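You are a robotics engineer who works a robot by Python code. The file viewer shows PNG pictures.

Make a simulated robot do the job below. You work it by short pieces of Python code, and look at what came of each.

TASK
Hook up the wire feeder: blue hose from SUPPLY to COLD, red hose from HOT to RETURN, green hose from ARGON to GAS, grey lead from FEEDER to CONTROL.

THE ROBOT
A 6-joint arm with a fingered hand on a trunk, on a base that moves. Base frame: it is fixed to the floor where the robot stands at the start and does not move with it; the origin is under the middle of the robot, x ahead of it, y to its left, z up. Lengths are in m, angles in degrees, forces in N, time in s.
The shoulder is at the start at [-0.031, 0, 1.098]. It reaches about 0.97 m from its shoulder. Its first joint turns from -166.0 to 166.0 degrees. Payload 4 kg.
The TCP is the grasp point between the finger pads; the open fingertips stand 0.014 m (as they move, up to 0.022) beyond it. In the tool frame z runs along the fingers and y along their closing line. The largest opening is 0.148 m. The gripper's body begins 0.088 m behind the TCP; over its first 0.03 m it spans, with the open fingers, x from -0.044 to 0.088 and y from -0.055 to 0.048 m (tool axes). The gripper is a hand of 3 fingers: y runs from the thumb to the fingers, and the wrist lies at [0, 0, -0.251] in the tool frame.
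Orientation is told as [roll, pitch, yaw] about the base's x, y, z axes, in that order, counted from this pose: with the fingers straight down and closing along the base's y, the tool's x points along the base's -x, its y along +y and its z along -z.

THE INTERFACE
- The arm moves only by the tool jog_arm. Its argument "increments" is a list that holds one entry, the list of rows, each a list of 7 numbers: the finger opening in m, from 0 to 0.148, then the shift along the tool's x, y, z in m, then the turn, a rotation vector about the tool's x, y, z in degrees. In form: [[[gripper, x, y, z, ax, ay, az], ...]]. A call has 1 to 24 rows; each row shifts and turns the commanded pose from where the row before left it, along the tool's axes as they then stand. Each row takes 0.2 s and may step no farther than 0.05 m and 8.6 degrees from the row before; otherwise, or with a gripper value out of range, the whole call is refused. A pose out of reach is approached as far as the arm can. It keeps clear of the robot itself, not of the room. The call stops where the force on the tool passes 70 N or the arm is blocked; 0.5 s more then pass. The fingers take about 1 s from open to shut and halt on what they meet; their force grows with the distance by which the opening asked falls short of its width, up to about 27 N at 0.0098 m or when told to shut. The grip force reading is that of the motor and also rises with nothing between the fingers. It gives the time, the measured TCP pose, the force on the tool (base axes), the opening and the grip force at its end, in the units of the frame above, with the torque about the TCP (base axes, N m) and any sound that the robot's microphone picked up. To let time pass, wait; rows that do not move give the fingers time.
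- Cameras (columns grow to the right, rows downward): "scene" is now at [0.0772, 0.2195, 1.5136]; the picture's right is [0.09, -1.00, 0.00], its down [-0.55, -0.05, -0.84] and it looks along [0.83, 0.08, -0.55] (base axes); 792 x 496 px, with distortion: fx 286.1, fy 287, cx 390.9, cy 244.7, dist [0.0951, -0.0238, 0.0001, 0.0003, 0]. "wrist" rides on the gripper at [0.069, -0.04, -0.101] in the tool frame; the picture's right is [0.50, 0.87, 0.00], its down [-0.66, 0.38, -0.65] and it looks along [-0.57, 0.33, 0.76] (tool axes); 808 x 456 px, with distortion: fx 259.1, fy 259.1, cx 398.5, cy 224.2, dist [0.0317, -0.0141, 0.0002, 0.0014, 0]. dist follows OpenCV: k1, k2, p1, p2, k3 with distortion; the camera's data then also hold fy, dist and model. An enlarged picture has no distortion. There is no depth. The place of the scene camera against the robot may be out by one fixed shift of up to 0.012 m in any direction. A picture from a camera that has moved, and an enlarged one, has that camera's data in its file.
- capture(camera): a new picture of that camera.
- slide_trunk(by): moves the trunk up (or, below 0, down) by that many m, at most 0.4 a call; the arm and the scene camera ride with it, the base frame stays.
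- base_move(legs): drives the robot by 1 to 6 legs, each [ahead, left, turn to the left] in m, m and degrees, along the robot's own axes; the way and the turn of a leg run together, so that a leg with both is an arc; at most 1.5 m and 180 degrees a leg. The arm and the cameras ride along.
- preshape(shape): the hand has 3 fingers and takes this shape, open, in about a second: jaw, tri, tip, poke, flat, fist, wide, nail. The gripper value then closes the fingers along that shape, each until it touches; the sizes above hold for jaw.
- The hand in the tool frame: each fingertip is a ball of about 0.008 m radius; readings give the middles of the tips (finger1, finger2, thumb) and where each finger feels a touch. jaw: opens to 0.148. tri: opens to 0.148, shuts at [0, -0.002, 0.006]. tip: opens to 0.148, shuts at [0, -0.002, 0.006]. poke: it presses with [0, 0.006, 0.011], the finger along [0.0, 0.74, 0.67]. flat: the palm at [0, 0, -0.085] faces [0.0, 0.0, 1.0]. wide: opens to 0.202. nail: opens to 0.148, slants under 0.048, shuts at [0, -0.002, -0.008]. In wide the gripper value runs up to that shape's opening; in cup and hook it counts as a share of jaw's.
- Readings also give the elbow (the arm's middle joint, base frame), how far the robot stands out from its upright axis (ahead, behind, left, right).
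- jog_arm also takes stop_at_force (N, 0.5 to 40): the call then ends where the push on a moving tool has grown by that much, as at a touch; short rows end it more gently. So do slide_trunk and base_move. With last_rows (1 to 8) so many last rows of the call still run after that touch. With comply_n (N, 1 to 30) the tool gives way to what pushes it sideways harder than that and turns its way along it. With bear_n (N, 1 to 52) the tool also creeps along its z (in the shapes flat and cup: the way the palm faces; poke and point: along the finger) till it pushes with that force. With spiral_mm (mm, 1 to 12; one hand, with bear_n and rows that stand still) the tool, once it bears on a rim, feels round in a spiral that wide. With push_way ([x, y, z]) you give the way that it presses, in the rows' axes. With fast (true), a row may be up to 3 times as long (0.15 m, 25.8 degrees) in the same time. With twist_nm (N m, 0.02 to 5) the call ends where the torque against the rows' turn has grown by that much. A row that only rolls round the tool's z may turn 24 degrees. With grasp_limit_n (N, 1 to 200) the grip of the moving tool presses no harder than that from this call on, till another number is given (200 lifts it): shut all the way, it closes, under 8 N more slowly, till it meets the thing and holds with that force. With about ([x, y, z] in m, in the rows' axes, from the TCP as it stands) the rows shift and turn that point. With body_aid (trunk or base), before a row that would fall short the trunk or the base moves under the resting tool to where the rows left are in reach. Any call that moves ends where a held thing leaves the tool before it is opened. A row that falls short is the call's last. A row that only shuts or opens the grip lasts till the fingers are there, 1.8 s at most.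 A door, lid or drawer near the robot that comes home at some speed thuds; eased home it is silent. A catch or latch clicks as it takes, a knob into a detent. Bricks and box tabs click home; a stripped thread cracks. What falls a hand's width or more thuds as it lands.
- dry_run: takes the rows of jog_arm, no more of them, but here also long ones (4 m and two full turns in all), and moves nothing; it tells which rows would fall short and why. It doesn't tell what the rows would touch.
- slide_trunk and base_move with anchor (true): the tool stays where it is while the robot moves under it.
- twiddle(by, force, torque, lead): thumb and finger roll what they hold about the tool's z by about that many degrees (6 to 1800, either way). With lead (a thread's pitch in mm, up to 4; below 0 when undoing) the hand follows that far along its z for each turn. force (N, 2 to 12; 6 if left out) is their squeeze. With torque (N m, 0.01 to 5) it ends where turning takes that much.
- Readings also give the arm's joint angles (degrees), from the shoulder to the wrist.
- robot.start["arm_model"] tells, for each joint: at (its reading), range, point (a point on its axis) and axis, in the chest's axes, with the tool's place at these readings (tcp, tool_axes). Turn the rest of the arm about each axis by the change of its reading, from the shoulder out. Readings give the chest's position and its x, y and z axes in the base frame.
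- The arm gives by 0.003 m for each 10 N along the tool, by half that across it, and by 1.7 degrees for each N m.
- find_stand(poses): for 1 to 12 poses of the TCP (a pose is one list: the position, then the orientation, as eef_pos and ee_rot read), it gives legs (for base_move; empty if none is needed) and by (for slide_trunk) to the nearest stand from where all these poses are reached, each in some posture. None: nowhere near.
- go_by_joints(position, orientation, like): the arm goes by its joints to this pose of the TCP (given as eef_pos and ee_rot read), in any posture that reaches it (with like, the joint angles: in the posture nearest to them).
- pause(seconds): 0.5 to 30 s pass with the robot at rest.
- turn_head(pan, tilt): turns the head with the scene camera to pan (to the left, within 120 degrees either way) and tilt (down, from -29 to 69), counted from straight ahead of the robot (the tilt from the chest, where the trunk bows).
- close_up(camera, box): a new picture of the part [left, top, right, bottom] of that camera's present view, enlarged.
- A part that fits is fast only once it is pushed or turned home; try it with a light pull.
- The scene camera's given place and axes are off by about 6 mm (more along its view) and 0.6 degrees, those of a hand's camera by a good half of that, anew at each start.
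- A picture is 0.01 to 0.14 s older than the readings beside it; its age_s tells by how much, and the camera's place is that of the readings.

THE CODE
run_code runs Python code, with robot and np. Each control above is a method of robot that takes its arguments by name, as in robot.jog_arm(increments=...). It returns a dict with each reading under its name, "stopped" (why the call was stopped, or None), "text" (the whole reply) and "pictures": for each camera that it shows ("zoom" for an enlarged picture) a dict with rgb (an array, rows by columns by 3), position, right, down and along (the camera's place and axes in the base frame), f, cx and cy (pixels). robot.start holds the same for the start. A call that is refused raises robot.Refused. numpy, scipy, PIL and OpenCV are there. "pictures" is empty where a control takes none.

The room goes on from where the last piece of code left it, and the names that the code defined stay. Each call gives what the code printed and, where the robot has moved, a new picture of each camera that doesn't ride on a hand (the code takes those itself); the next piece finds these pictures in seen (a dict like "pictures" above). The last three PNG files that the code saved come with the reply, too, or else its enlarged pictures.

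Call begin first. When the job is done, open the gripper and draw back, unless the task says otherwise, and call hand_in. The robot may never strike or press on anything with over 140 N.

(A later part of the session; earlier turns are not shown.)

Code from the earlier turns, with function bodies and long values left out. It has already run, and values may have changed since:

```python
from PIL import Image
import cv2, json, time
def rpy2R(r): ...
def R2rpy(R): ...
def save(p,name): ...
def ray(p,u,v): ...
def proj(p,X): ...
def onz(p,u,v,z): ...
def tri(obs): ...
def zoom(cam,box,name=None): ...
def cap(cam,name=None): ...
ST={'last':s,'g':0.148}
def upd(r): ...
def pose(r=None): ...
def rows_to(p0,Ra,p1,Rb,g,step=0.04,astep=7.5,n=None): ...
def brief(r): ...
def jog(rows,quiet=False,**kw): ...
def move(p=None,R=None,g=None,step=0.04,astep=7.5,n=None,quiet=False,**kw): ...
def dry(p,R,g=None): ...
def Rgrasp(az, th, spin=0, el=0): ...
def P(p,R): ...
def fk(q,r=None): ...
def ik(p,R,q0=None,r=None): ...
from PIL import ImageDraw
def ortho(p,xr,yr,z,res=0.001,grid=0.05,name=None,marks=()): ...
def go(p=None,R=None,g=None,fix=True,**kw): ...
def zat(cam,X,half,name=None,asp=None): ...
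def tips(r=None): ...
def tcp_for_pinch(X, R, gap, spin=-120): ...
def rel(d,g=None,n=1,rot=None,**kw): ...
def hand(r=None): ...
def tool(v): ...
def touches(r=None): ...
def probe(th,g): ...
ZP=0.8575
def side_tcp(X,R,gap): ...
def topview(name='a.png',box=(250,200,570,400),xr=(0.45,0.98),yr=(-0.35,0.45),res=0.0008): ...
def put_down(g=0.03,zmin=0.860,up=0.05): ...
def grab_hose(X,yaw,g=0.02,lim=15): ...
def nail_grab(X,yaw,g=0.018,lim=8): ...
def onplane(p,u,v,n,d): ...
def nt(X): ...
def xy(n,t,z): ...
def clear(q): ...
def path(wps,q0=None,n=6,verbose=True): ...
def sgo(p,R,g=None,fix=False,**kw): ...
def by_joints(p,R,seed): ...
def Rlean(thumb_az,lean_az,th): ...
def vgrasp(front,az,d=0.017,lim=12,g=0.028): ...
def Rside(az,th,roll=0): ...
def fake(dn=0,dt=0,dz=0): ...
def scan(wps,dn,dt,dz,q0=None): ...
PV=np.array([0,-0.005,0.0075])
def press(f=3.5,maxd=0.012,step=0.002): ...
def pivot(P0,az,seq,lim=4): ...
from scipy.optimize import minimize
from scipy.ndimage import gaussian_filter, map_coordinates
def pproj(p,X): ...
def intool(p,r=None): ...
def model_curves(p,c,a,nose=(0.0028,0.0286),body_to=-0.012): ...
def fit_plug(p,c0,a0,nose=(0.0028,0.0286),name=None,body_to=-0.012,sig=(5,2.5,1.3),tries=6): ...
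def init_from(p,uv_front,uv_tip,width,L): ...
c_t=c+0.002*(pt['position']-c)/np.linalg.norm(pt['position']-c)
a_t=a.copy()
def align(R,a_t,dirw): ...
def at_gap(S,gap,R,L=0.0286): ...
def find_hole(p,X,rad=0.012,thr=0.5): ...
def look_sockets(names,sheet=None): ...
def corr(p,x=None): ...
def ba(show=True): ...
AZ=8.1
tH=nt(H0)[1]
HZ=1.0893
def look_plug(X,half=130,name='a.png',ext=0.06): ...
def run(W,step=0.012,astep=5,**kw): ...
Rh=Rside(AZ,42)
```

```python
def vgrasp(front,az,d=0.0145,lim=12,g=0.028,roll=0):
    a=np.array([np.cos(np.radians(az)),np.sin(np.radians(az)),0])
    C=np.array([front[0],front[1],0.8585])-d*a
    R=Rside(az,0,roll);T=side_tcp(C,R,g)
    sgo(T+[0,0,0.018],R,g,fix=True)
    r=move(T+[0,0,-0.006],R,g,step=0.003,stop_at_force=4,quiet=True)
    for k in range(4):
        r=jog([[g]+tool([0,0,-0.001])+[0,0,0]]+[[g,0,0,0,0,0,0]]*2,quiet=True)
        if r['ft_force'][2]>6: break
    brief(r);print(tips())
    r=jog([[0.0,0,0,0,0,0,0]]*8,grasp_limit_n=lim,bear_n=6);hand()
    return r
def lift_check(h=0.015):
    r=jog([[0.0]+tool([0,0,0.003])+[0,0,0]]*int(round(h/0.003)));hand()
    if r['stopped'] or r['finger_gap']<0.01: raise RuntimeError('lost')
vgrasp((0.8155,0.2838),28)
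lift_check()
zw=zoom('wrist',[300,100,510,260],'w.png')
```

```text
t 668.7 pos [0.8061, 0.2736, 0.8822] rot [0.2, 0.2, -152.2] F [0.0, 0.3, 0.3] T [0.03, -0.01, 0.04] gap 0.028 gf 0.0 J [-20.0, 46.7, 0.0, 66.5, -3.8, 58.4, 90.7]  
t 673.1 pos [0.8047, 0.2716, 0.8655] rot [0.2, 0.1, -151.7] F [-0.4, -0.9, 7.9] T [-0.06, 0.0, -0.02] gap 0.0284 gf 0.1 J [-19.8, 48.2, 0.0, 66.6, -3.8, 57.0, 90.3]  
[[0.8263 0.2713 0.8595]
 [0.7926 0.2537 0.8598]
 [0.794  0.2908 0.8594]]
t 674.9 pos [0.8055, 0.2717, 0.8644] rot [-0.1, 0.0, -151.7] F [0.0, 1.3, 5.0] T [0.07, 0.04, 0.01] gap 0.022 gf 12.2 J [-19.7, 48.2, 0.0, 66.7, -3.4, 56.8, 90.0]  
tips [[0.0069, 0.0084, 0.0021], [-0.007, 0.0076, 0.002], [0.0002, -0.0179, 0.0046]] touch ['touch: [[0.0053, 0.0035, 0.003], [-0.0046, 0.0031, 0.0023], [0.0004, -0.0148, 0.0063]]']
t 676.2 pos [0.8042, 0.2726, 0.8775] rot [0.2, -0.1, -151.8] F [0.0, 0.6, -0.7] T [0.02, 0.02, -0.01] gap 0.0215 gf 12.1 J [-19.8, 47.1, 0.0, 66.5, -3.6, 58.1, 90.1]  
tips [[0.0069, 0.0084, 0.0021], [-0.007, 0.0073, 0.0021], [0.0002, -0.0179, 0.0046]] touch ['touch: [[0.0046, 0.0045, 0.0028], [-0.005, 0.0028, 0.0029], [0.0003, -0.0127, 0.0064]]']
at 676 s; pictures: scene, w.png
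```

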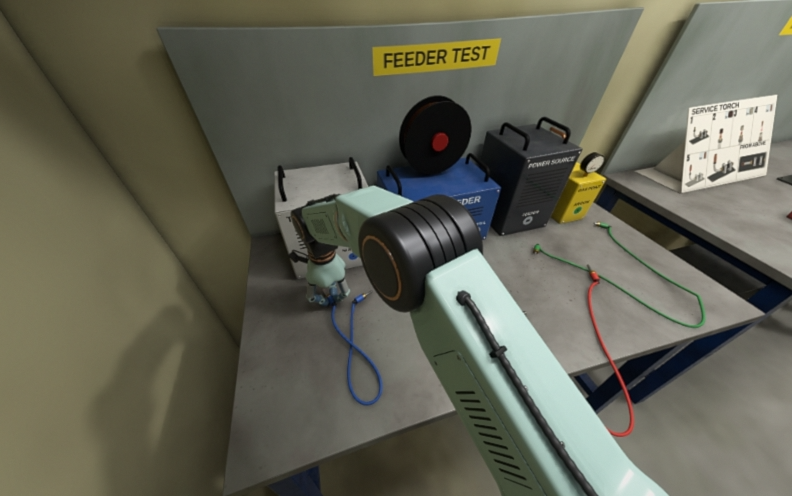

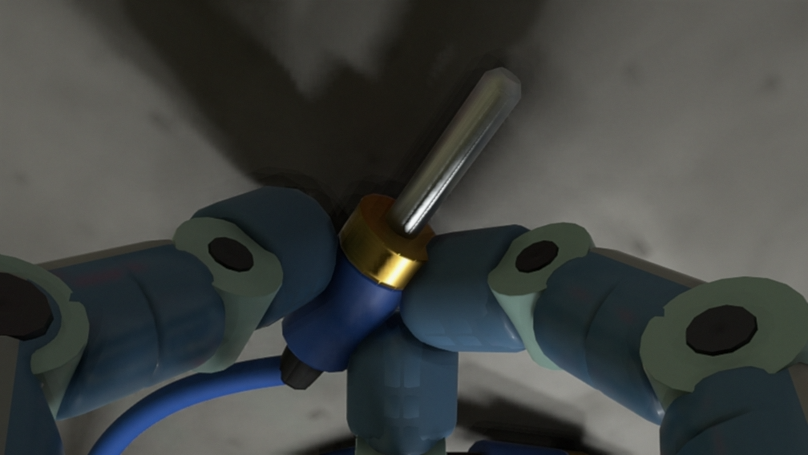

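```python
def inhand(c0=None,a0=None,nose=(0.0028,0.0286),box=(300,70,510,240),name='w.png',**kw):
    global c_t,a_t
    zw=zoom('wrist',box);pt=intool(corr(zw))
    c0=c_t if c0 is None else np.array(c0,float);a0=a_t if a0 is None else np.array(a0,float)
    c,a,f=fit_plug(pt,c0,a0,nose,name,**kw);c_t,a_t=c,a
    s_=(0.004-c[2])/a[2] if abs(a[2])>0.3 else -c[0]/a[0]
    print('c',c,'a',a,'lean %.1f'%np.degrees(np.arcsin(a[2])),'fit %.2f'%f,'axis at -15mm',c-0.015*a);return zw
P0=(pose()[0]+pose()[1]@PV)[:2]
pivot(P0,28,[(0,0),(10,0)],lim=5)
jog([[0.0,0,0,0,0,0,0]]*6,grasp_limit_n=12,quiet=True);lift_check()
inhand([0.015,-0.005,0.009],[1,0,0.1],sig=(9,5,2.5,1.3),tries=10);
```

```text
0 0 pivot z 0.8590 F [0.2, 0.3, 0.4] gf 5.0 [[0.0099, 0.0076, 0.0034], [-0.0083, 0.0077, 0.0032], [-0.0001, -0.019, 0.006]] None
10 0 pivot z 0.8586 F [0.0, 0.1, 2.2] gf 5.2 [[0.0105, 0.0081, 0.0036], [-0.0083, 0.0077, 0.0032], [-0.0003, -0.0178, 0.0063]] stopped in row 5: the force on the tool 
t 683.5 pos [0.8036, 0.2713, 0.8831] rot [0.2, 10.1, -151.9] F [-0.1, -0.2, -0.4] T [0.04, 0.0, 0.03] gap 0.0178 gf 11.9 J [-19.8, 40.0, 0.0, 80.8, -4.5, 40.9, 91.4]  
tips [[0.0069, 0.0064, 0.0032], [-0.0059, 0.008, 0.0015], [0.0, -0.0187, 0.0058]] touch ['touch: [[0.0063, 0.0028, 0.0092], [-0.0047, 0.0024, 0.0077], [-0.0001, -0.0131, 0.0066]]']
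c [-0.0026  0.0019  0.0382] a [ 0.7143 -0.1995 -0.6708] lean -42.1 fit -0.88 axis at -15mm [-0.0133  0.0049  0.0483]
at 684 s; pictures: scene, w.png
```

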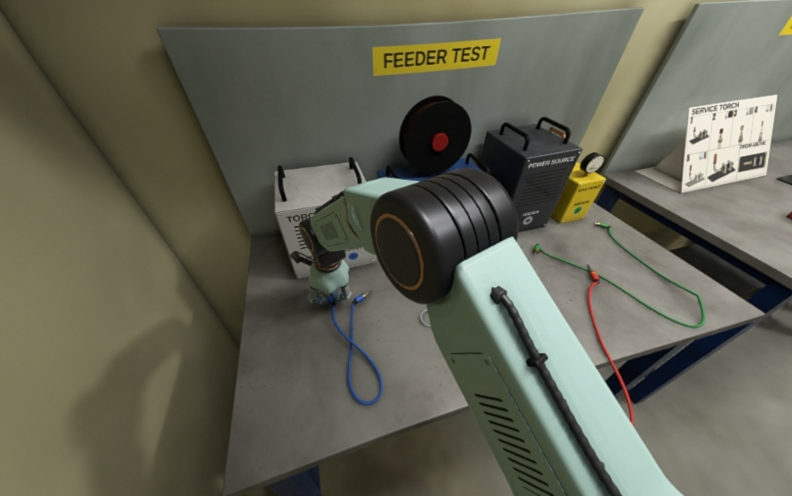

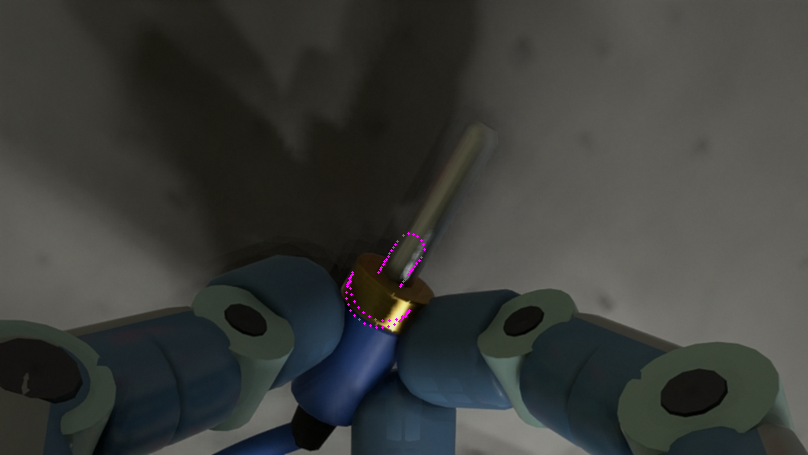

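```python
def fit2(p,starts,nose=(0.0028,0.0286),name=None,body_to=-0.012,G0=(0,-0.005,0.007),sG=0.004):
    img=np.sqrt(p['rgb'].astype(float));G0=np.array(G0);GG={}
    for sg in (6,3,1.4): GG[sg]=[[gaussian_filter(img[...,k],sg,order=o) for o in((0,1),(1,0))] for k in range(3)]
    def unpack(x):
        le,ya=np.radians(x[3]*2.5),np.radians(x[4]*2.5);a=np.array([np.cos(le)*np.cos(ya),np.sin(ya),np.sin(le)*np.cos(ya)])
        return G0+x[0]*0.001*a+x[1]*0.001*np.array([0,1.,0])+x[2]*0.001*np.array([-np.sin(le),0,np.cos(le)]),a
    def cost(x,sg):
        G=GG[sg];c,a=unpack(x);U=[];N=[]
        for cv in model_curves(p,c,a,nose,body_to):
            u=pproj(p,cv);t=np.gradient(u,axis=0);t/=np.linalg.norm(t,axis=1)[:,None]+1e-9;U.append(u);N.append(np.stack([-t[:,1],t[:,0]],1))
        U=np.vstack(U);N=np.vstack(N);co=[U[:,1],U[:,0]]
        g=sum((map_coordinates(G[k][0],co,order=1)*N[:,0]+map_coordinates(G[k][1],co,order=1)*N[:,1])**2 for k in range(3))
        return -np.mean(g**0.25)*sg**0.5+0.02*((x[1]*0.001/sG)**2+(x[2]*0.001/sG)**2+((x[0]-16)/7)**2)
    def opt(x0,sg,n): return minimize(cost,x0,args=(sg,),method='Nelder-Mead',options=dict(initial_simplex=np.vstack([x0,x0+np.eye(5)*sg*0.25]),xatol=0.01,fatol=1e-5,maxfev=n))
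    rng=np.random.default_rng(1);C=[np.array([d+rng.normal()*3,rng.normal()*2,rng.normal()*3,(le+rng.normal()*10)/2.5,(ya+rng.normal()*7)/2.5]) for d,le,ya in starts for _ in range(700)]
    C.sort(key=lambda x:cost(x,6));C=sorted([opt(x,6,150) for x in C[:8]],key=lambda o:o.fun)
    C=sorted([opt(opt(o.x,3,250).x,1.4,400) for o in C[:4]],key=lambda o:o.fun);best=C[0]
    c,a=unpack(best.x)
    if name:
        im=Image.fromarray(p['rgb']);dr=ImageDraw.Draw(im)
        for cv in model_curves(p,c,a,nose,body_to):
            for u in pproj(p,cv): dr.ellipse([u[0]-1,u[1]-1,u[0]+1,u[1]+1],fill=(255,0,255))
        im.save(name)
    return c,a,best
RB,RC=0.00765,0.0078
def inhand(lean,d=15,ya=0,nose=(0.0028,0.0286),box=(300,70,510,240),name='w.png',G0=(0,-0.005,0.006)):
    global c_t,a_t
    zw=zoom('wrist',box);pt=intool(corr(zw))
    c_t,a_t,b=fit2(pt,[(d,lean,ya)],nose,name,G0=G0)
    print('c',c_t,'a',a_t,'d %.1f dy %.1f out %.1f lean %.1f yaw %.1f'%(b.x[0],b.x[1],b.x[2],b.x[3]*2.5,b.x[4]*2.5),'fit %.2f'%b.fun);return zw
t0=time.time();inhand(0);print(time.time()-t0);hand(upd(robot.pause(seconds=0.5)))
```

```text
c [ 0.014  -0.0053  0.0118] a [ 0.9972 -0.0058  0.0748] d 14.4 dy -0.2 out 4.7 lean 4.3 yaw -0.3 fit -0.75
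4.562219619750977
tips [[0.0069, 0.0064, 0.0032], [-0.0057, 0.0068, 0.0019], [0.0, -0.0187, 0.0058]] touch ['touch: [[0.0057, 0.0028, 0.0091], [-0.0048, 0.003, 0.0069], [0.0004, -0.013, 0.0074]]']
at 684 s; pictures: scene, w.png
```

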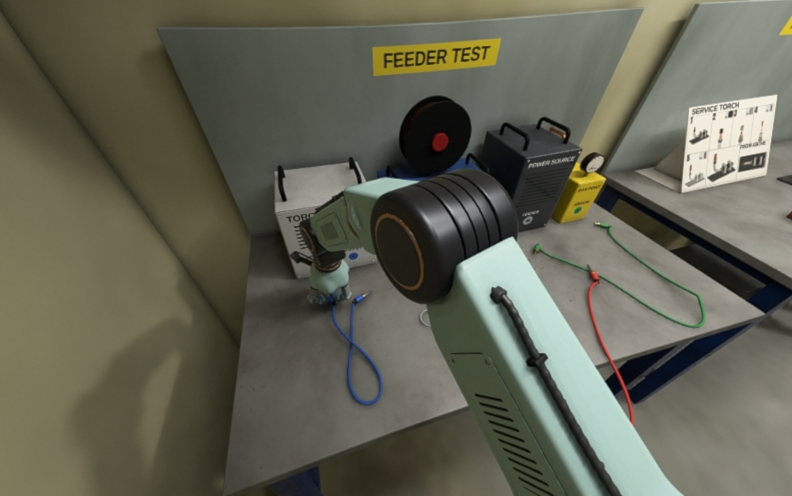

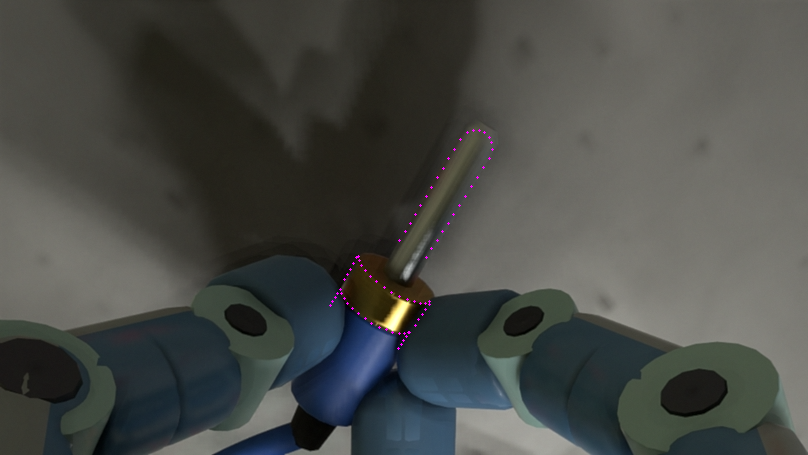

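```python
p,R=pose();cw=p+R@c_t
R=Rside(28,0);move(np.array([P0[0],P0[1],0.866])-R@PV,R,quiet=True)
put_down(0.032,0.858,0.06)
zp=look_plug([0.805,0.275])
```

```text
t 686.0 pos [0.8028, 0.273, 0.8684] rot [-0.1, 0.1, -152.0] F [0.4, 0.5, -0.6] T [0.02, -0.04, 0.0] gap 0.0169 gf 11.5 J [-19.8, 47.5, 0.0, 67.4, -3.5, 56.7, 90.5] STOP: stopped in row 3: the force on the tool changed by as much as was asked; the commanded pose now lies on the row's line, as far along as the tool got
t 688.6 pos [0.804, 0.2729, 0.9288] rot [-0.1, 0.1, -152.0] F [-0.1, 0.4, 0.0] T [0.0, 0.0, -0.03] gap 0.031 gf 0.1 J [-20.0, 43.0, 0.0, 65.7, -3.3, 62.9, 90.2]
at 689 s; pictures: scene, w.png, a.png
```

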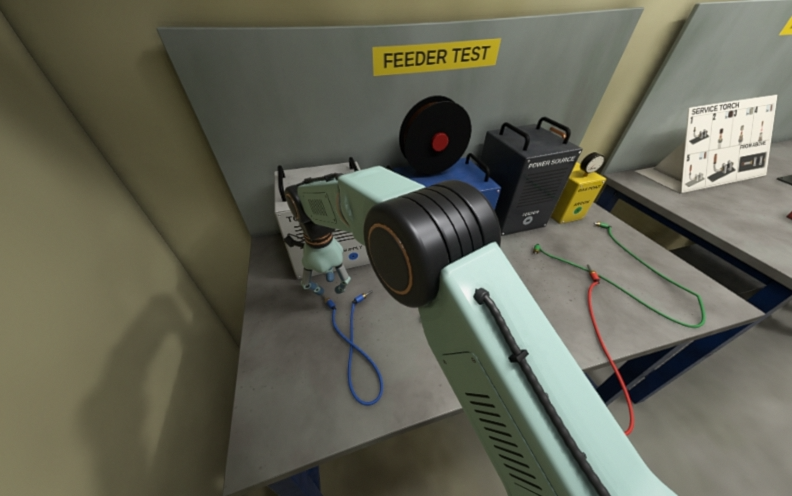

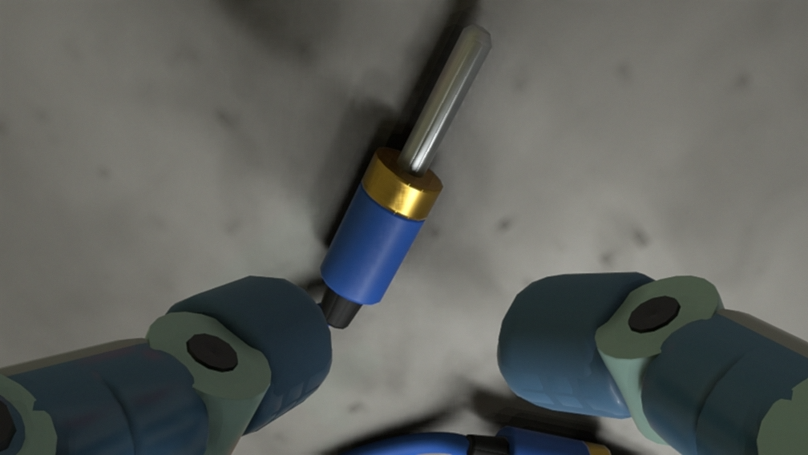

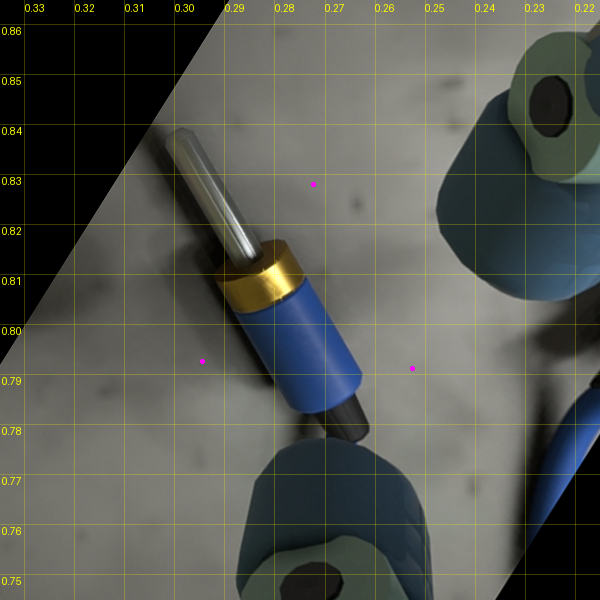

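```python
def vgrasp(front,az,d=0.0155,lim=12,g=0.028,roll=-6,sink=0.0025):
    a=np.array([np.cos(np.radians(az)),np.sin(np.radians(az)),0])
    C=np.array([front[0],front[1],0.8585])-d*a
    R=Rside(az,0,roll);T=side_tcp(C,R,g)
    sgo(T+[0,0,0.018],R,g,fix=True)
    r=move(T+[0,0,-0.006],R,g,step=0.003,stop_at_force=4,quiet=True)
    for k in range(4):
        r=jog([[g]+tool([0,0,-0.001])+[0,0,0]]+[[g,0,0,0,0,0,0]]*2,quiet=True)
        if r['ft_force'][2]>4.5: break
    brief(r);print(tips())
    r=jog([[0.0]+tool([0,0,-sink/3])+[0,0,0]]*3+[[0.0,0,0,0,0,0,0]]*5,grasp_limit_n=lim);hand();print(tips())
    return r
vgrasp((0.813,0.2843),30)
lift_check();inhand(0);
```

```text
t 690.0 pos [0.8035, 0.271, 0.8807] rot [-6.1, 0.0, -149.7] F [-0.3, -0.3, 0.9] T [0.0, 0.01, -0.01] gap 0.0272 gf 0.0 J [-17.4, 46.7, 0.0, 66.7, 4.0, 58.9, 81.7]  
t 694.2 pos [0.8038, 0.2726, 0.866] rot [-6.1, -0.1, -150.2] F [-0.3, -1.5, 5.4] T [-0.1, -0.06, -0.01] gap 0.0279 gf 0.1 J [-17.5, 48.3, 0.0, 66.2, 3.9, 57.8, 82.2]  
[[0.8261 0.2735 0.8587]
 [0.792  0.2537 0.8593]
 [0.7927 0.2921 0.8629]]
t 696.6 pos [0.8036, 0.2724, 0.8632] rot [-6.2, 0.1, -150.3] F [1.7, 0.4, 5.6] T [0.05, -0.01, -0.03] gap 0.0215 gf 11.6 J [-17.5, 48.4, 0.0, 66.6, 4.2, 57.2, 82.1]  
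tips [[0.0072, 0.0077, 0.0017], [-0.0077, 0.0076, 0.0006], [0.0001, -0.0183, 0.0042]] touch ['touch: [[0.0063, 0.0046, 0.0028], [-0.006, 0.0035, 0.0031], [0.0003, -0.0133, 0.0067]]']
[[0.8136 0.2695 0.8607]
 [0.8006 0.2621 0.8618]
 [0.7945 0.2886 0.861 ]]
t 698.1 pos [0.8024, 0.2742, 0.8762] rot [-6.1, 0.0, -150.2] F [0.3, 0.3, 0.2] T [0.0, -0.05, -0.04] gap 0.0214 gf 12.1 J [-17.6, 47.2, 0.0, 66.6, 4.0, 58.4, 82.3]  
tips [[0.0072, 0.0077, 0.0017], [-0.0077, 0.0076, 0.0006], [0.0001, -0.0183, 0.0042]] touch ['touch: [[0.0057, 0.0037, 0.003], [-0.0053, 0.0031, 0.0029], [-0.0005, -0.013, 0.0058]]']
c [ 0.0184 -0.0062  0.0013] a [ 0.9743 -0.0528 -0.2188] d 19.1 dy -0.2 out -0.6 lean -12.7 yaw -3.0 fit -1.03
at 698 s; pictures: scene, w.png
```

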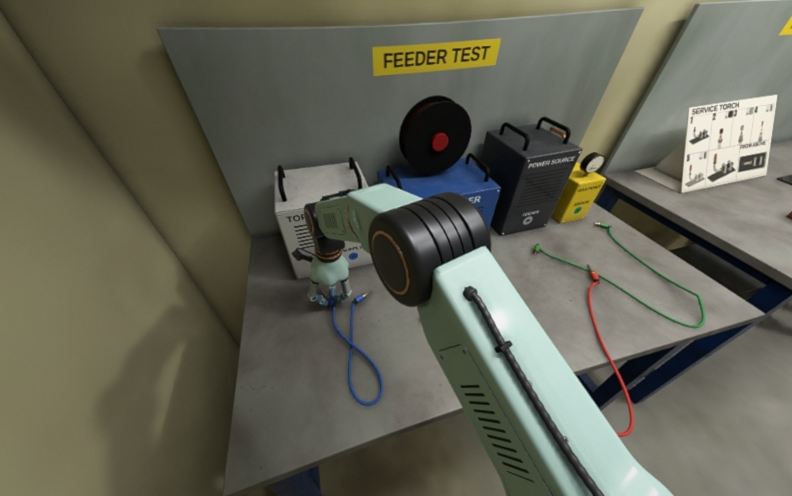

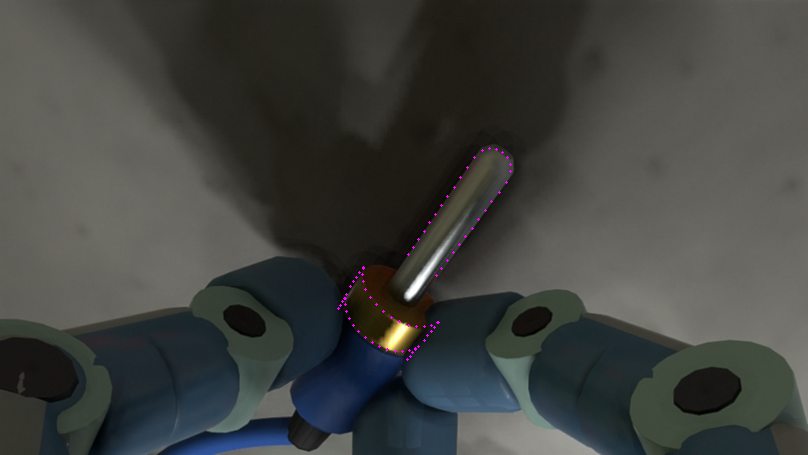

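```python
run([([0.79,0.25,0.96],Rside(22,10))])
r=upd(robot.base_move(legs=[[0.05,0,0]],anchor=True));print(r['robot x, y, heading'],r['stopped'],nt(np.array(r['chest position'])))
Rh=Rside(AZ,28)
run([(xy(0.86,-0.03,1.15),Rside(AZ,28)),(xy(0.96,tH,1.16)-Rh@PV,Rh),(xy(1.037,tH,1.135)-Rh@PV,Rh)]);hand()
inhand(-12,18,box=(290,60,530,260));zat('scene',pose()[0],45,'b.png');
```

```text
t 700.1 pos [0.7917, 0.2484, 0.9596] rot [0.1, 10.0, -157.8] F [-0.4, -0.8, -0.6] T [0.0, 0.0, -0.02] gap 0.0214 gf 12.2 J [-19.0, 30.8, 0.0, 83.8, -4.6, 47.2, 95.9]  
[0.3083, -0.0024, 6.7] None [ 0.2427 -0.0449  1.1029]
t 711.6 pos [1.0362, 0.0616, 1.1418] rot [0.0, 27.9, -171.9] F [0.3, 0.1, 0.4] T [0.0, -0.04, 0.02] gap 0.0215 gf 12.2 J [2.5, 37.9, 0.0, 43.4, 2.2, 62.0, 86.0]  
tips [[0.0072, 0.0077, 0.0017], [-0.0077, 0.0076, 0.0006], [0.0001, -0.0183, 0.0042]] touch ['touch: [[0.0052, 0.0037, 0.0038], [-0.0048, 0.004, 0.0036], [0.0, -0.0126, 0.0057]]']
c [ 0.0154 -0.0045  0.0026] a [ 0.9922  0.0288 -0.1212] d 15.7 dy 0.1 out -1.5 lean -7.0 yaw 1.7 fit -1.00
at 712 s; pictures: scene, w.png, b.png
```

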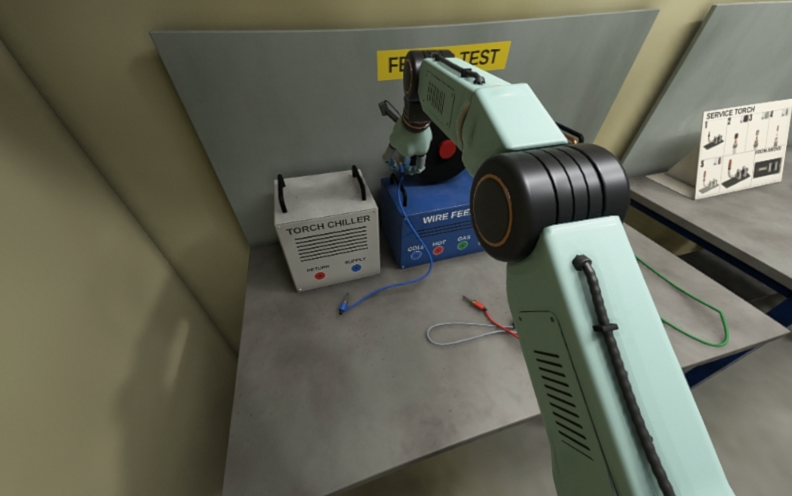

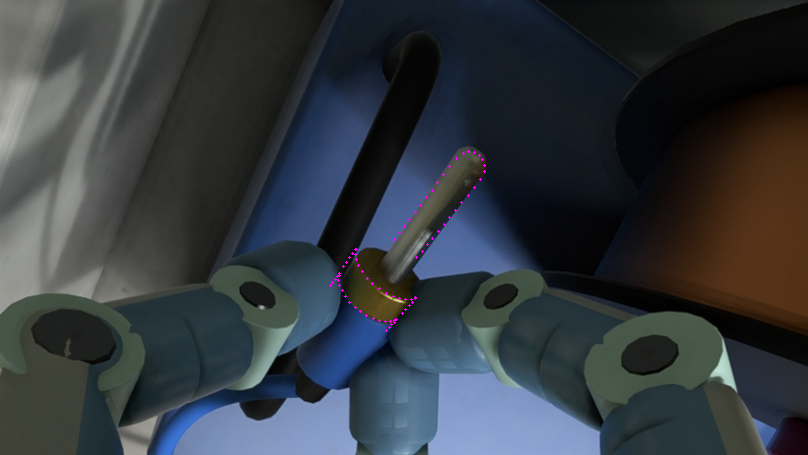

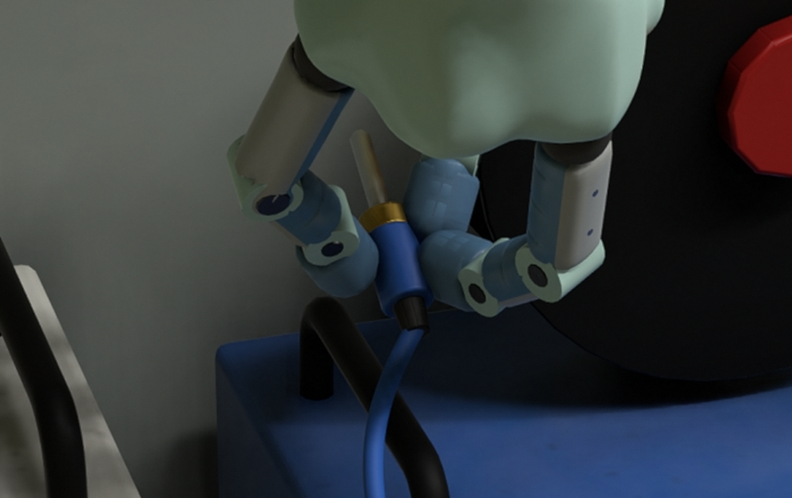

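```python
zw=corr(zoom('wrist',(290,60,530,260)))
for uv in [(345,232),(372,160),(402,88)]: print(nt(onz(zw,*uv,HZ-0.005)))
def pv(P=None): p,R=pose();return nt(p+R@(PV if P is None else P))
print(pv())
tH=np.mean([nt(onz(zw,*uv,HZ-0.005))[1] for uv in [(345,232),(372,160)]])
PV=np.array([0,-0.005,0.0045])
go(xy(1.04,tH,1.12)-Rh@PV,Rh,step=0.005,grasp_limit_n=6)
for k in range(3):
    r=press(3,0.008);print(pv(),r['ft_force'],r['stopped'] and 'stop');hand()
    if r['stopped']: break
zoom('wrist',(290,60,530,260),'w.png');zat('scene',pose()[0],35,'b.png');
```

```text
[ 1.0543 -0.081   1.0843]
[ 1.0762 -0.0792  1.0843]
[ 1.0977 -0.0784  1.0843]
[ 1.0381 -0.08    1.1352]
t 713.3 pos [1.0399, 0.062, 1.1248] rot [0.1, 27.9, -172.0] F [-0.2, 0.2, -1.0] T [0.02, -0.02, 0.01] gap 0.0202 gf 5.9 J [2.3, 38.3, 0.0, 45.6, 2.2, 59.3, 86.0]  
[ 1.0402 -0.0814  1.113 ] [0.2, 0.1, 0.1] None
tips [[0.0077, 0.0093, 0.0026], [-0.0069, 0.0076, 0.0025], [-0.0002, -0.0184, 0.0063]] touch ['touch: [[0.0083, 0.0033, 0.0043], [-0.0076, 0.0037, 0.0039], [0.0003, -0.012, 0.006]]']
[ 1.0412 -0.0808  1.1081] [0.2, 0.0, 1.1] stop
tips [[0.0092, 0.0088, 0.0034], [-0.0067, 0.0092, 0.0024], [-0.0002, -0.0184, 0.0063]] touch ['touch: [[0.0078, 0.0033, 0.0067], [-0.008, 0.0025, 0.0042], [0.0, -0.0122, 0.0065]]']
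at 716 s; pictures: scene, w.png, b.png
```

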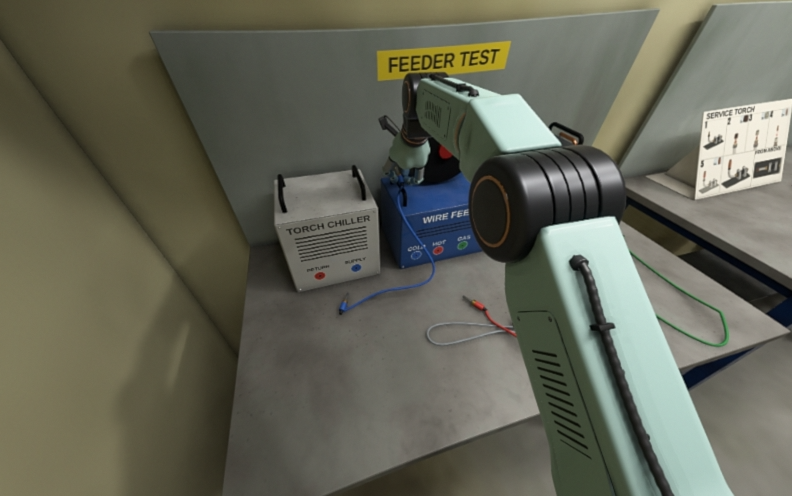

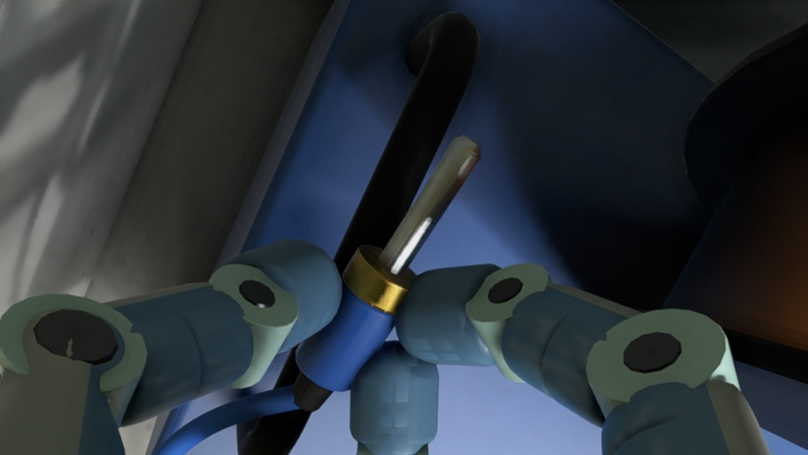

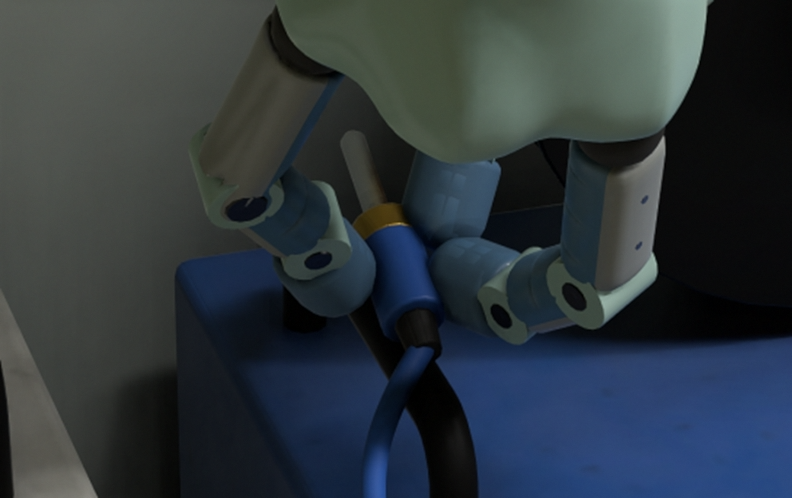

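```python
def hstep(th,z,n=1.04,f=14,lim=5,az=None,t=None):
    R=Rside(AZ if az is None else az,th);r=move(xy(n,tH if t is None else t,z)-R@PV,R,step=0.002,astep=2.5,stop_at_force=f,quiet=True,grasp_limit_n=lim)
    print(th,pv(),'F',r['ft_force'],'gf',r['gripper_force'],'J',r['joint angles'][4:],r['stopped'] or '');hand();return r
hstep(28,1.102);hstep(28,1.097)
zoom('wrist',(290,60,530,260),'a.png')
hstep(38,1.0965)
zoom('wrist',(290,60,530,260),'w.png');zat('scene',pose()[0],35,'b.png');
```

```text
28 [ 1.0391 -0.0799  1.1002] F [0.8, -0.3, 2.7] gf 4.9 J [2.6, 55.6, 85.2] 
tips [[0.0105, 0.0087, 0.0034], [-0.0086, 0.0097, 0.003], [-0.0002, -0.0184, 0.0063]] touch ['touch: [[0.0093, 0.0029, 0.0102], [-0.0077, 0.0032, 0.0019], [0.0005, -0.0118, 0.0055]]']
28 [ 1.0383 -0.0783  1.0999] F [0.3, -0.6, 6.0] gf 4.5 J [2.4, 55.0, 85.8] 
tips [[0.0096, 0.0096, 0.0027], [-0.0086, 0.0097, 0.003], [-0.0002, -0.0184, 0.0063]] touch ['touch: [[0.0083, 0.0023, 0.0079], [-0.0083, 0.0034, 0.0035], [-0.0005, -0.0121, 0.0062]]']
38 [ 1.0416 -0.0809  1.0951] F [-0.7, 1.1, 2.0] gf 2.8 J [4.2, 35.6, 83.7] 
tips [[0.0111, 0.0076, 0.0038], [-0.0111, 0.007, 0.0044], [-0.0001, -0.0132, 0.0049]] touch ['touch: [-, -, [-0.0024, -0.0102, 0.0088]]']
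at 720 s; pictures: scene, a.png, w.png, b.png
```

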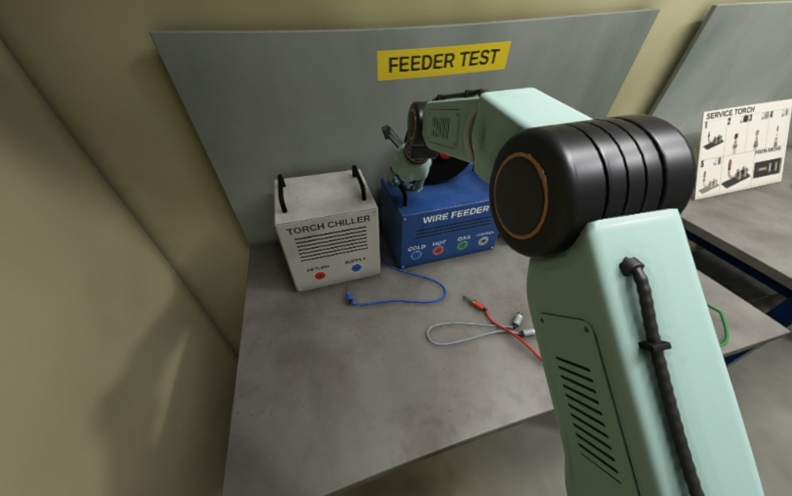

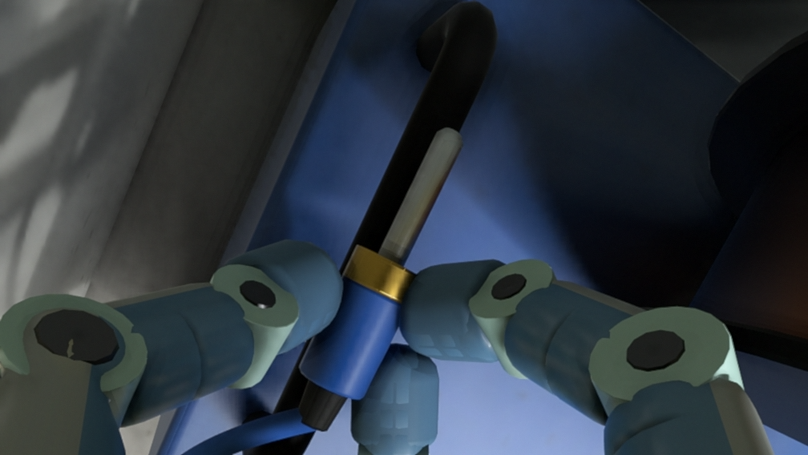

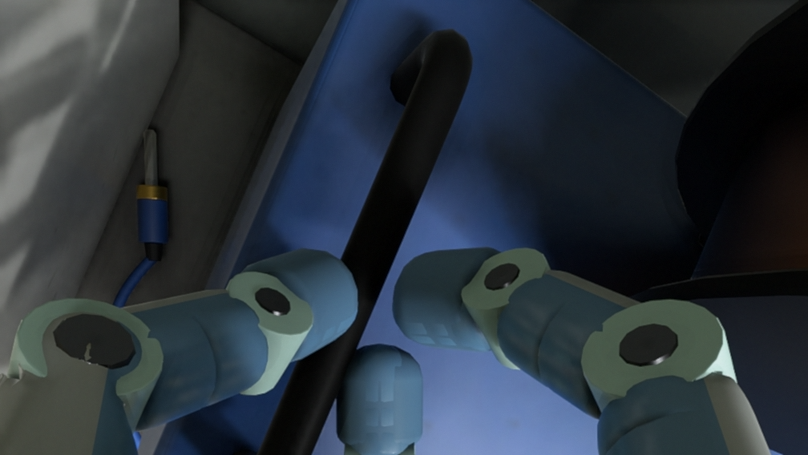

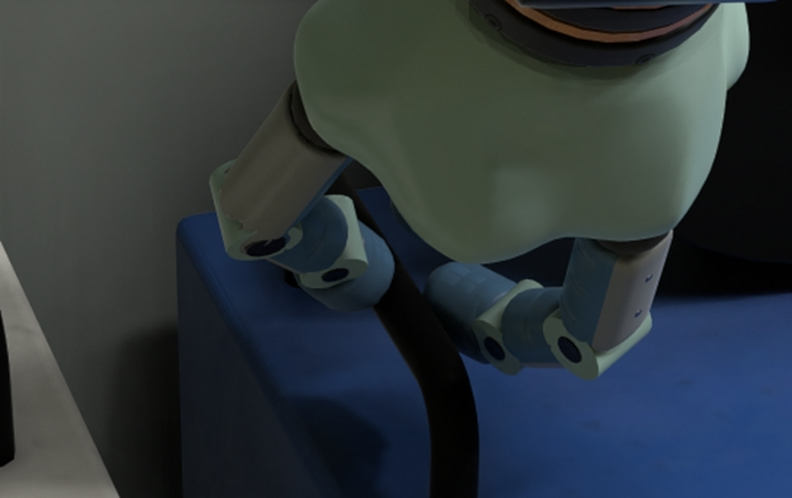

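```python
jog([[0.03,0,0,0,0,0,0]]*2,quiet=True)
rel([0,0,0.05],0.03,n=5)
sgo(xy(0.88,-0.04,1.17),Rside(AZ,30),0.1)
cap('wrist','a.png')
sgo(xy(0.75,-0.1,1.1),Rside(AZ,10),0.1)
pw=cap('wrist','w.png')
topview('b.png',box=(260,200,560,400));
```

```text
t 722.5 pos [1.0406, 0.06, 1.1474] rot [0.4, 37.6, -171.9] F [0.1, -0.7, 0.7] T [0.0, -0.02, 0.03] gap 0.03 gf 0.0 J [2.7, 30.2, 0.0, 60.4, 3.6, 43.0, 84.5]  
t 724.1 pos [0.8769, 0.0833, 1.1695] rot [-0.2, 30.4, -171.7] F [0.8, -0.2, -0.4] T [-0.02, 0.01, 0.0] gap 0.0986 gf 0.0 J [-2.0, 6.5, 0.0, 91.2, -0.5, 43.1, 90.7]  
t 725.3 pos [0.7516, 0.0077, 1.0991] rot [-0.3, 9.8, -172.1] F [0.1, 0.5, -0.7] T [-0.04, -0.02, -0.01] gap 0.0986 gf 0.2 J [6.4, 1.5, 0.0, 105.0, 3.0, 55.0, 81.0]
at 725 s; pictures: scene, a.png, w.png, b.png
```

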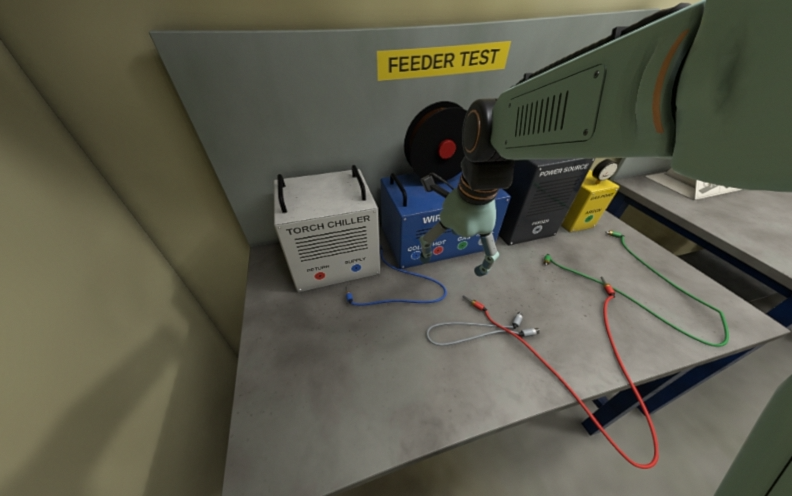

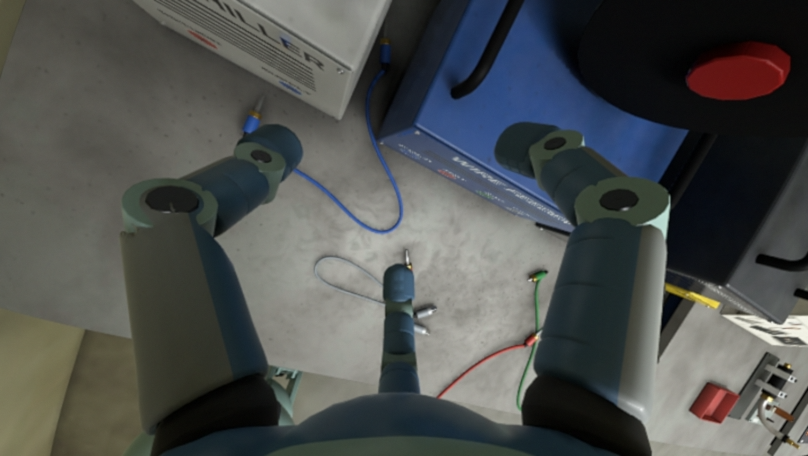

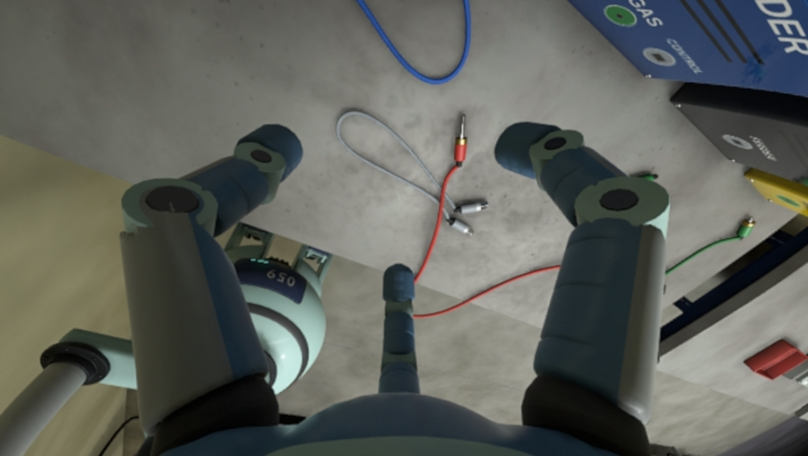

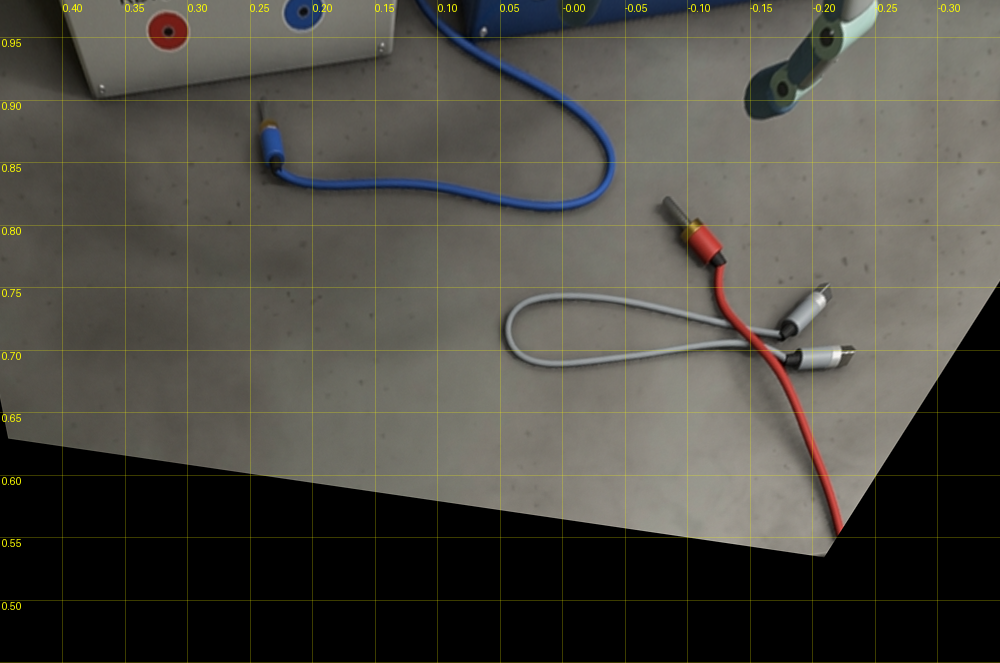

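```python
upd(robot.preshape(shape='nail'));ST['g']=0.148
jog([[0.04,0,0,0,0,0,0]]*3,quiet=True)
sgo([0.78,-0.01,1.05],[0,0,-110],0.04)
sgo([0.815,-0.02,0.93],[0,0,-55],0.04)
zw=corr(zat('wrist',[0.825,-0.02,ZP],200,'w.png'))
ortho(zw,(0.76,0.90),(-0.11,0.05),0.8525,0.00025,0.01,'a.png',marks=tips());
```

```text
t 731.4 pos [0.7838, -0.0115, 1.0498] rot [0.1, 0.1, -109.9] F [0.4, -0.7, 0.6] T [0.01, -0.02, -0.01] gap 0.0397 gf 0.0 J [7.8, 14.3, 0.0, 94.6, 1.4, 62.1, 18.3]  
t 733.3 pos [0.8144, -0.0206, 0.9304] rot [-0.1, 0.3, -54.8] F [0.6, 0.0, 0.0] T [-0.01, 0.0, -0.01] gap 0.0397 gf 0.1 J [8.6, 27.3, 0.0, 94.7, 1.9, 49.4, -38.1]
at 733 s; pictures: scene, w.png, a.png
```

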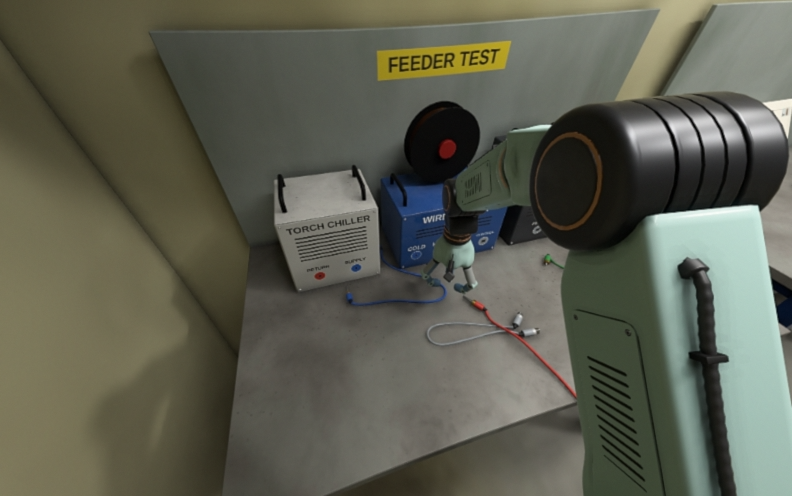

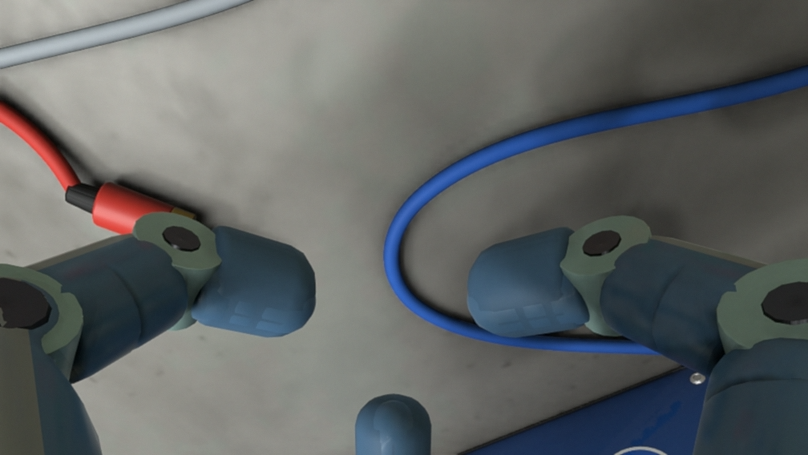

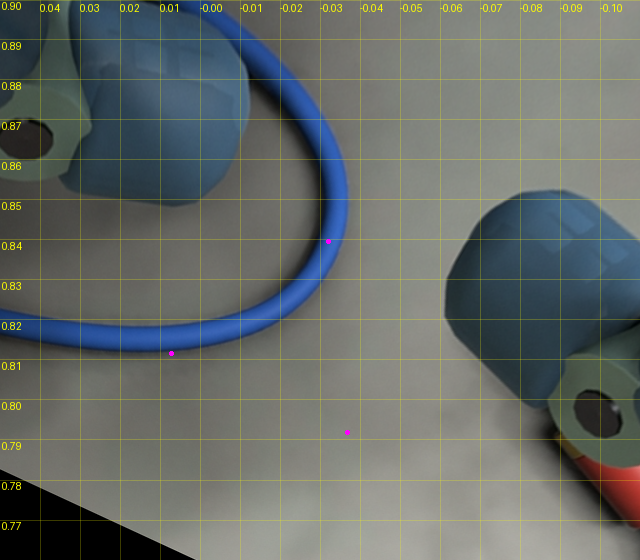

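```python
def nail_grab(X,thumb_az,g=0.018,lim=9):
    R=Rgrasp(thumb_az,0,0);T=np.array([X[0],X[1],0.85])-R@np.array([0,-0.003,0])
    sgo(T+[0,0,0.018],R,g,fix=True)
    r=move(T+[0,0,-0.006],R,g,step=0.003,stop_at_force=3,quiet=True)
    r=jog([[0.0,0,0,0,0,0,0]]*6,grasp_limit_n=lim,bear_n=3,quiet=True)
    r=rel([0,0,0.024],0.0,n=4);hand()
    if r['finger_gap']<0.002: raise RuntimeError('no hose')
rel([0,0,0.03],0.02,n=2)
jog([[0.02,0,0,0,0,0,7.0]]*20)
nail_grab([0.836,-0.031],68)
run([([0.76,0.06,0.91],Rgrasp(58,0,0)),([0.66,0.12,0.91],Rgrasp(48,0,0)),([0.56,0.13,0.89],Rgrasp(42,0,0))])
cap('wrist','w.png');
```

```text
t 734.2 pos [0.8136, -0.0195, 0.9585] rot [0.1, 0.0, -55.0] F [0.5, 0.4, 0.1] T [0.01, 0.01, 0.04] gap 0.0229 gf 4.9 J [8.6, 24.8, 0.0, 93.6, 1.8, 52.9, -37.8]  
t 738.6 pos [0.8159, -0.0179, 0.9594] rot [0.2, -0.2, 164.9] F [0.4, -0.2, 0.5] T [0.01, 0.02, 0.0] gap 0.0191 gf 0.0 J [8.4, 24.9, 0.0, 93.3, 1.4, 53.1, 102.7]  
t 740.0 pos [0.8329, -0.033, 0.8683] rot [0.1, 0.3, 158.0] F [-0.5, -1.0, 0.0] T [0.0, 0.0, -0.03] gap 0.0176 gf 0.1 J [9.7, 35.3, 0.0, 91.9, 1.8, 43.8, 107.9]  
t 745.3 pos [0.8339, -0.035, 0.8743] rot [0.3, -0.2, 158.1] F [-0.1, -0.4, -0.2] T [0.0, -0.02, -0.01] gap 0.0018 gf 9.2 J [9.8, 35.1, 0.0, 91.1, 1.9, 45.3, 107.7]  
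tips [[0.0106, 0.0065, -0.0062], [-0.0086, 0.0046, -0.0062], [0.0006, -0.0098, -0.0066]] touch []
Traceback (most recent call last):
  File "code100", line 11, in <module>
    nail_grab([0.836,-0.031],68)
    ~~~~~~~~~^^^^^^^^^^^^^^^^^^^
  File "code100", line 8, in nail_grab
    if r['finger_gap']<0.002: raise RuntimeError('no hose')
                              ^^^^^^^^^^^^^^^^^^^^^^^^^^^^^
RuntimeError: no hose
at 746 s; pictures: scene
```

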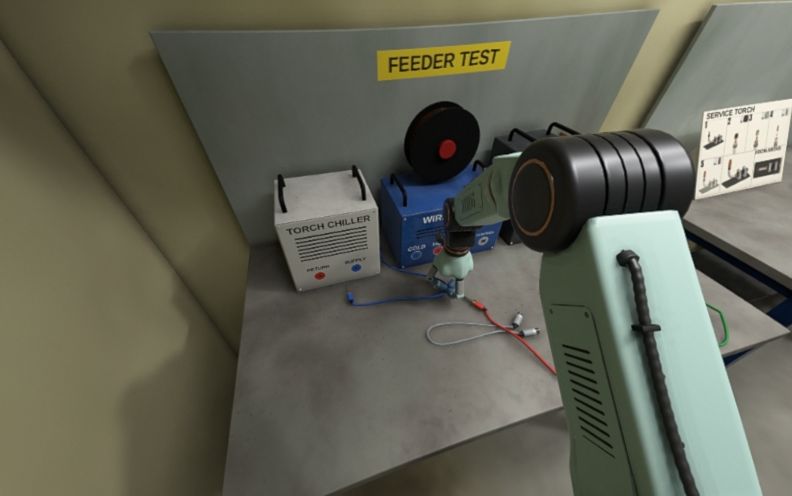

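```python
zoom('wrist',[280,120,520,280],'a.png')
run([([0.78,0.04,0.90],Rgrasp(60,0,0))])
zoom('wrist',[280,120,520,280],'b.png');
```

```text
t 747.6 pos [0.7805, 0.0404, 0.8991] rot [-0.1, 0.1, 149.7] F [-0.2, 0.1, 0.8] T [-0.01, -0.01, 0.0] gap 0.0017 gf 9.7 J [1.5, 26.3, 0.0, 103.0, 0.4, 41.8, 125.2]
at 748 s; pictures: scene, a.png, b.png
```

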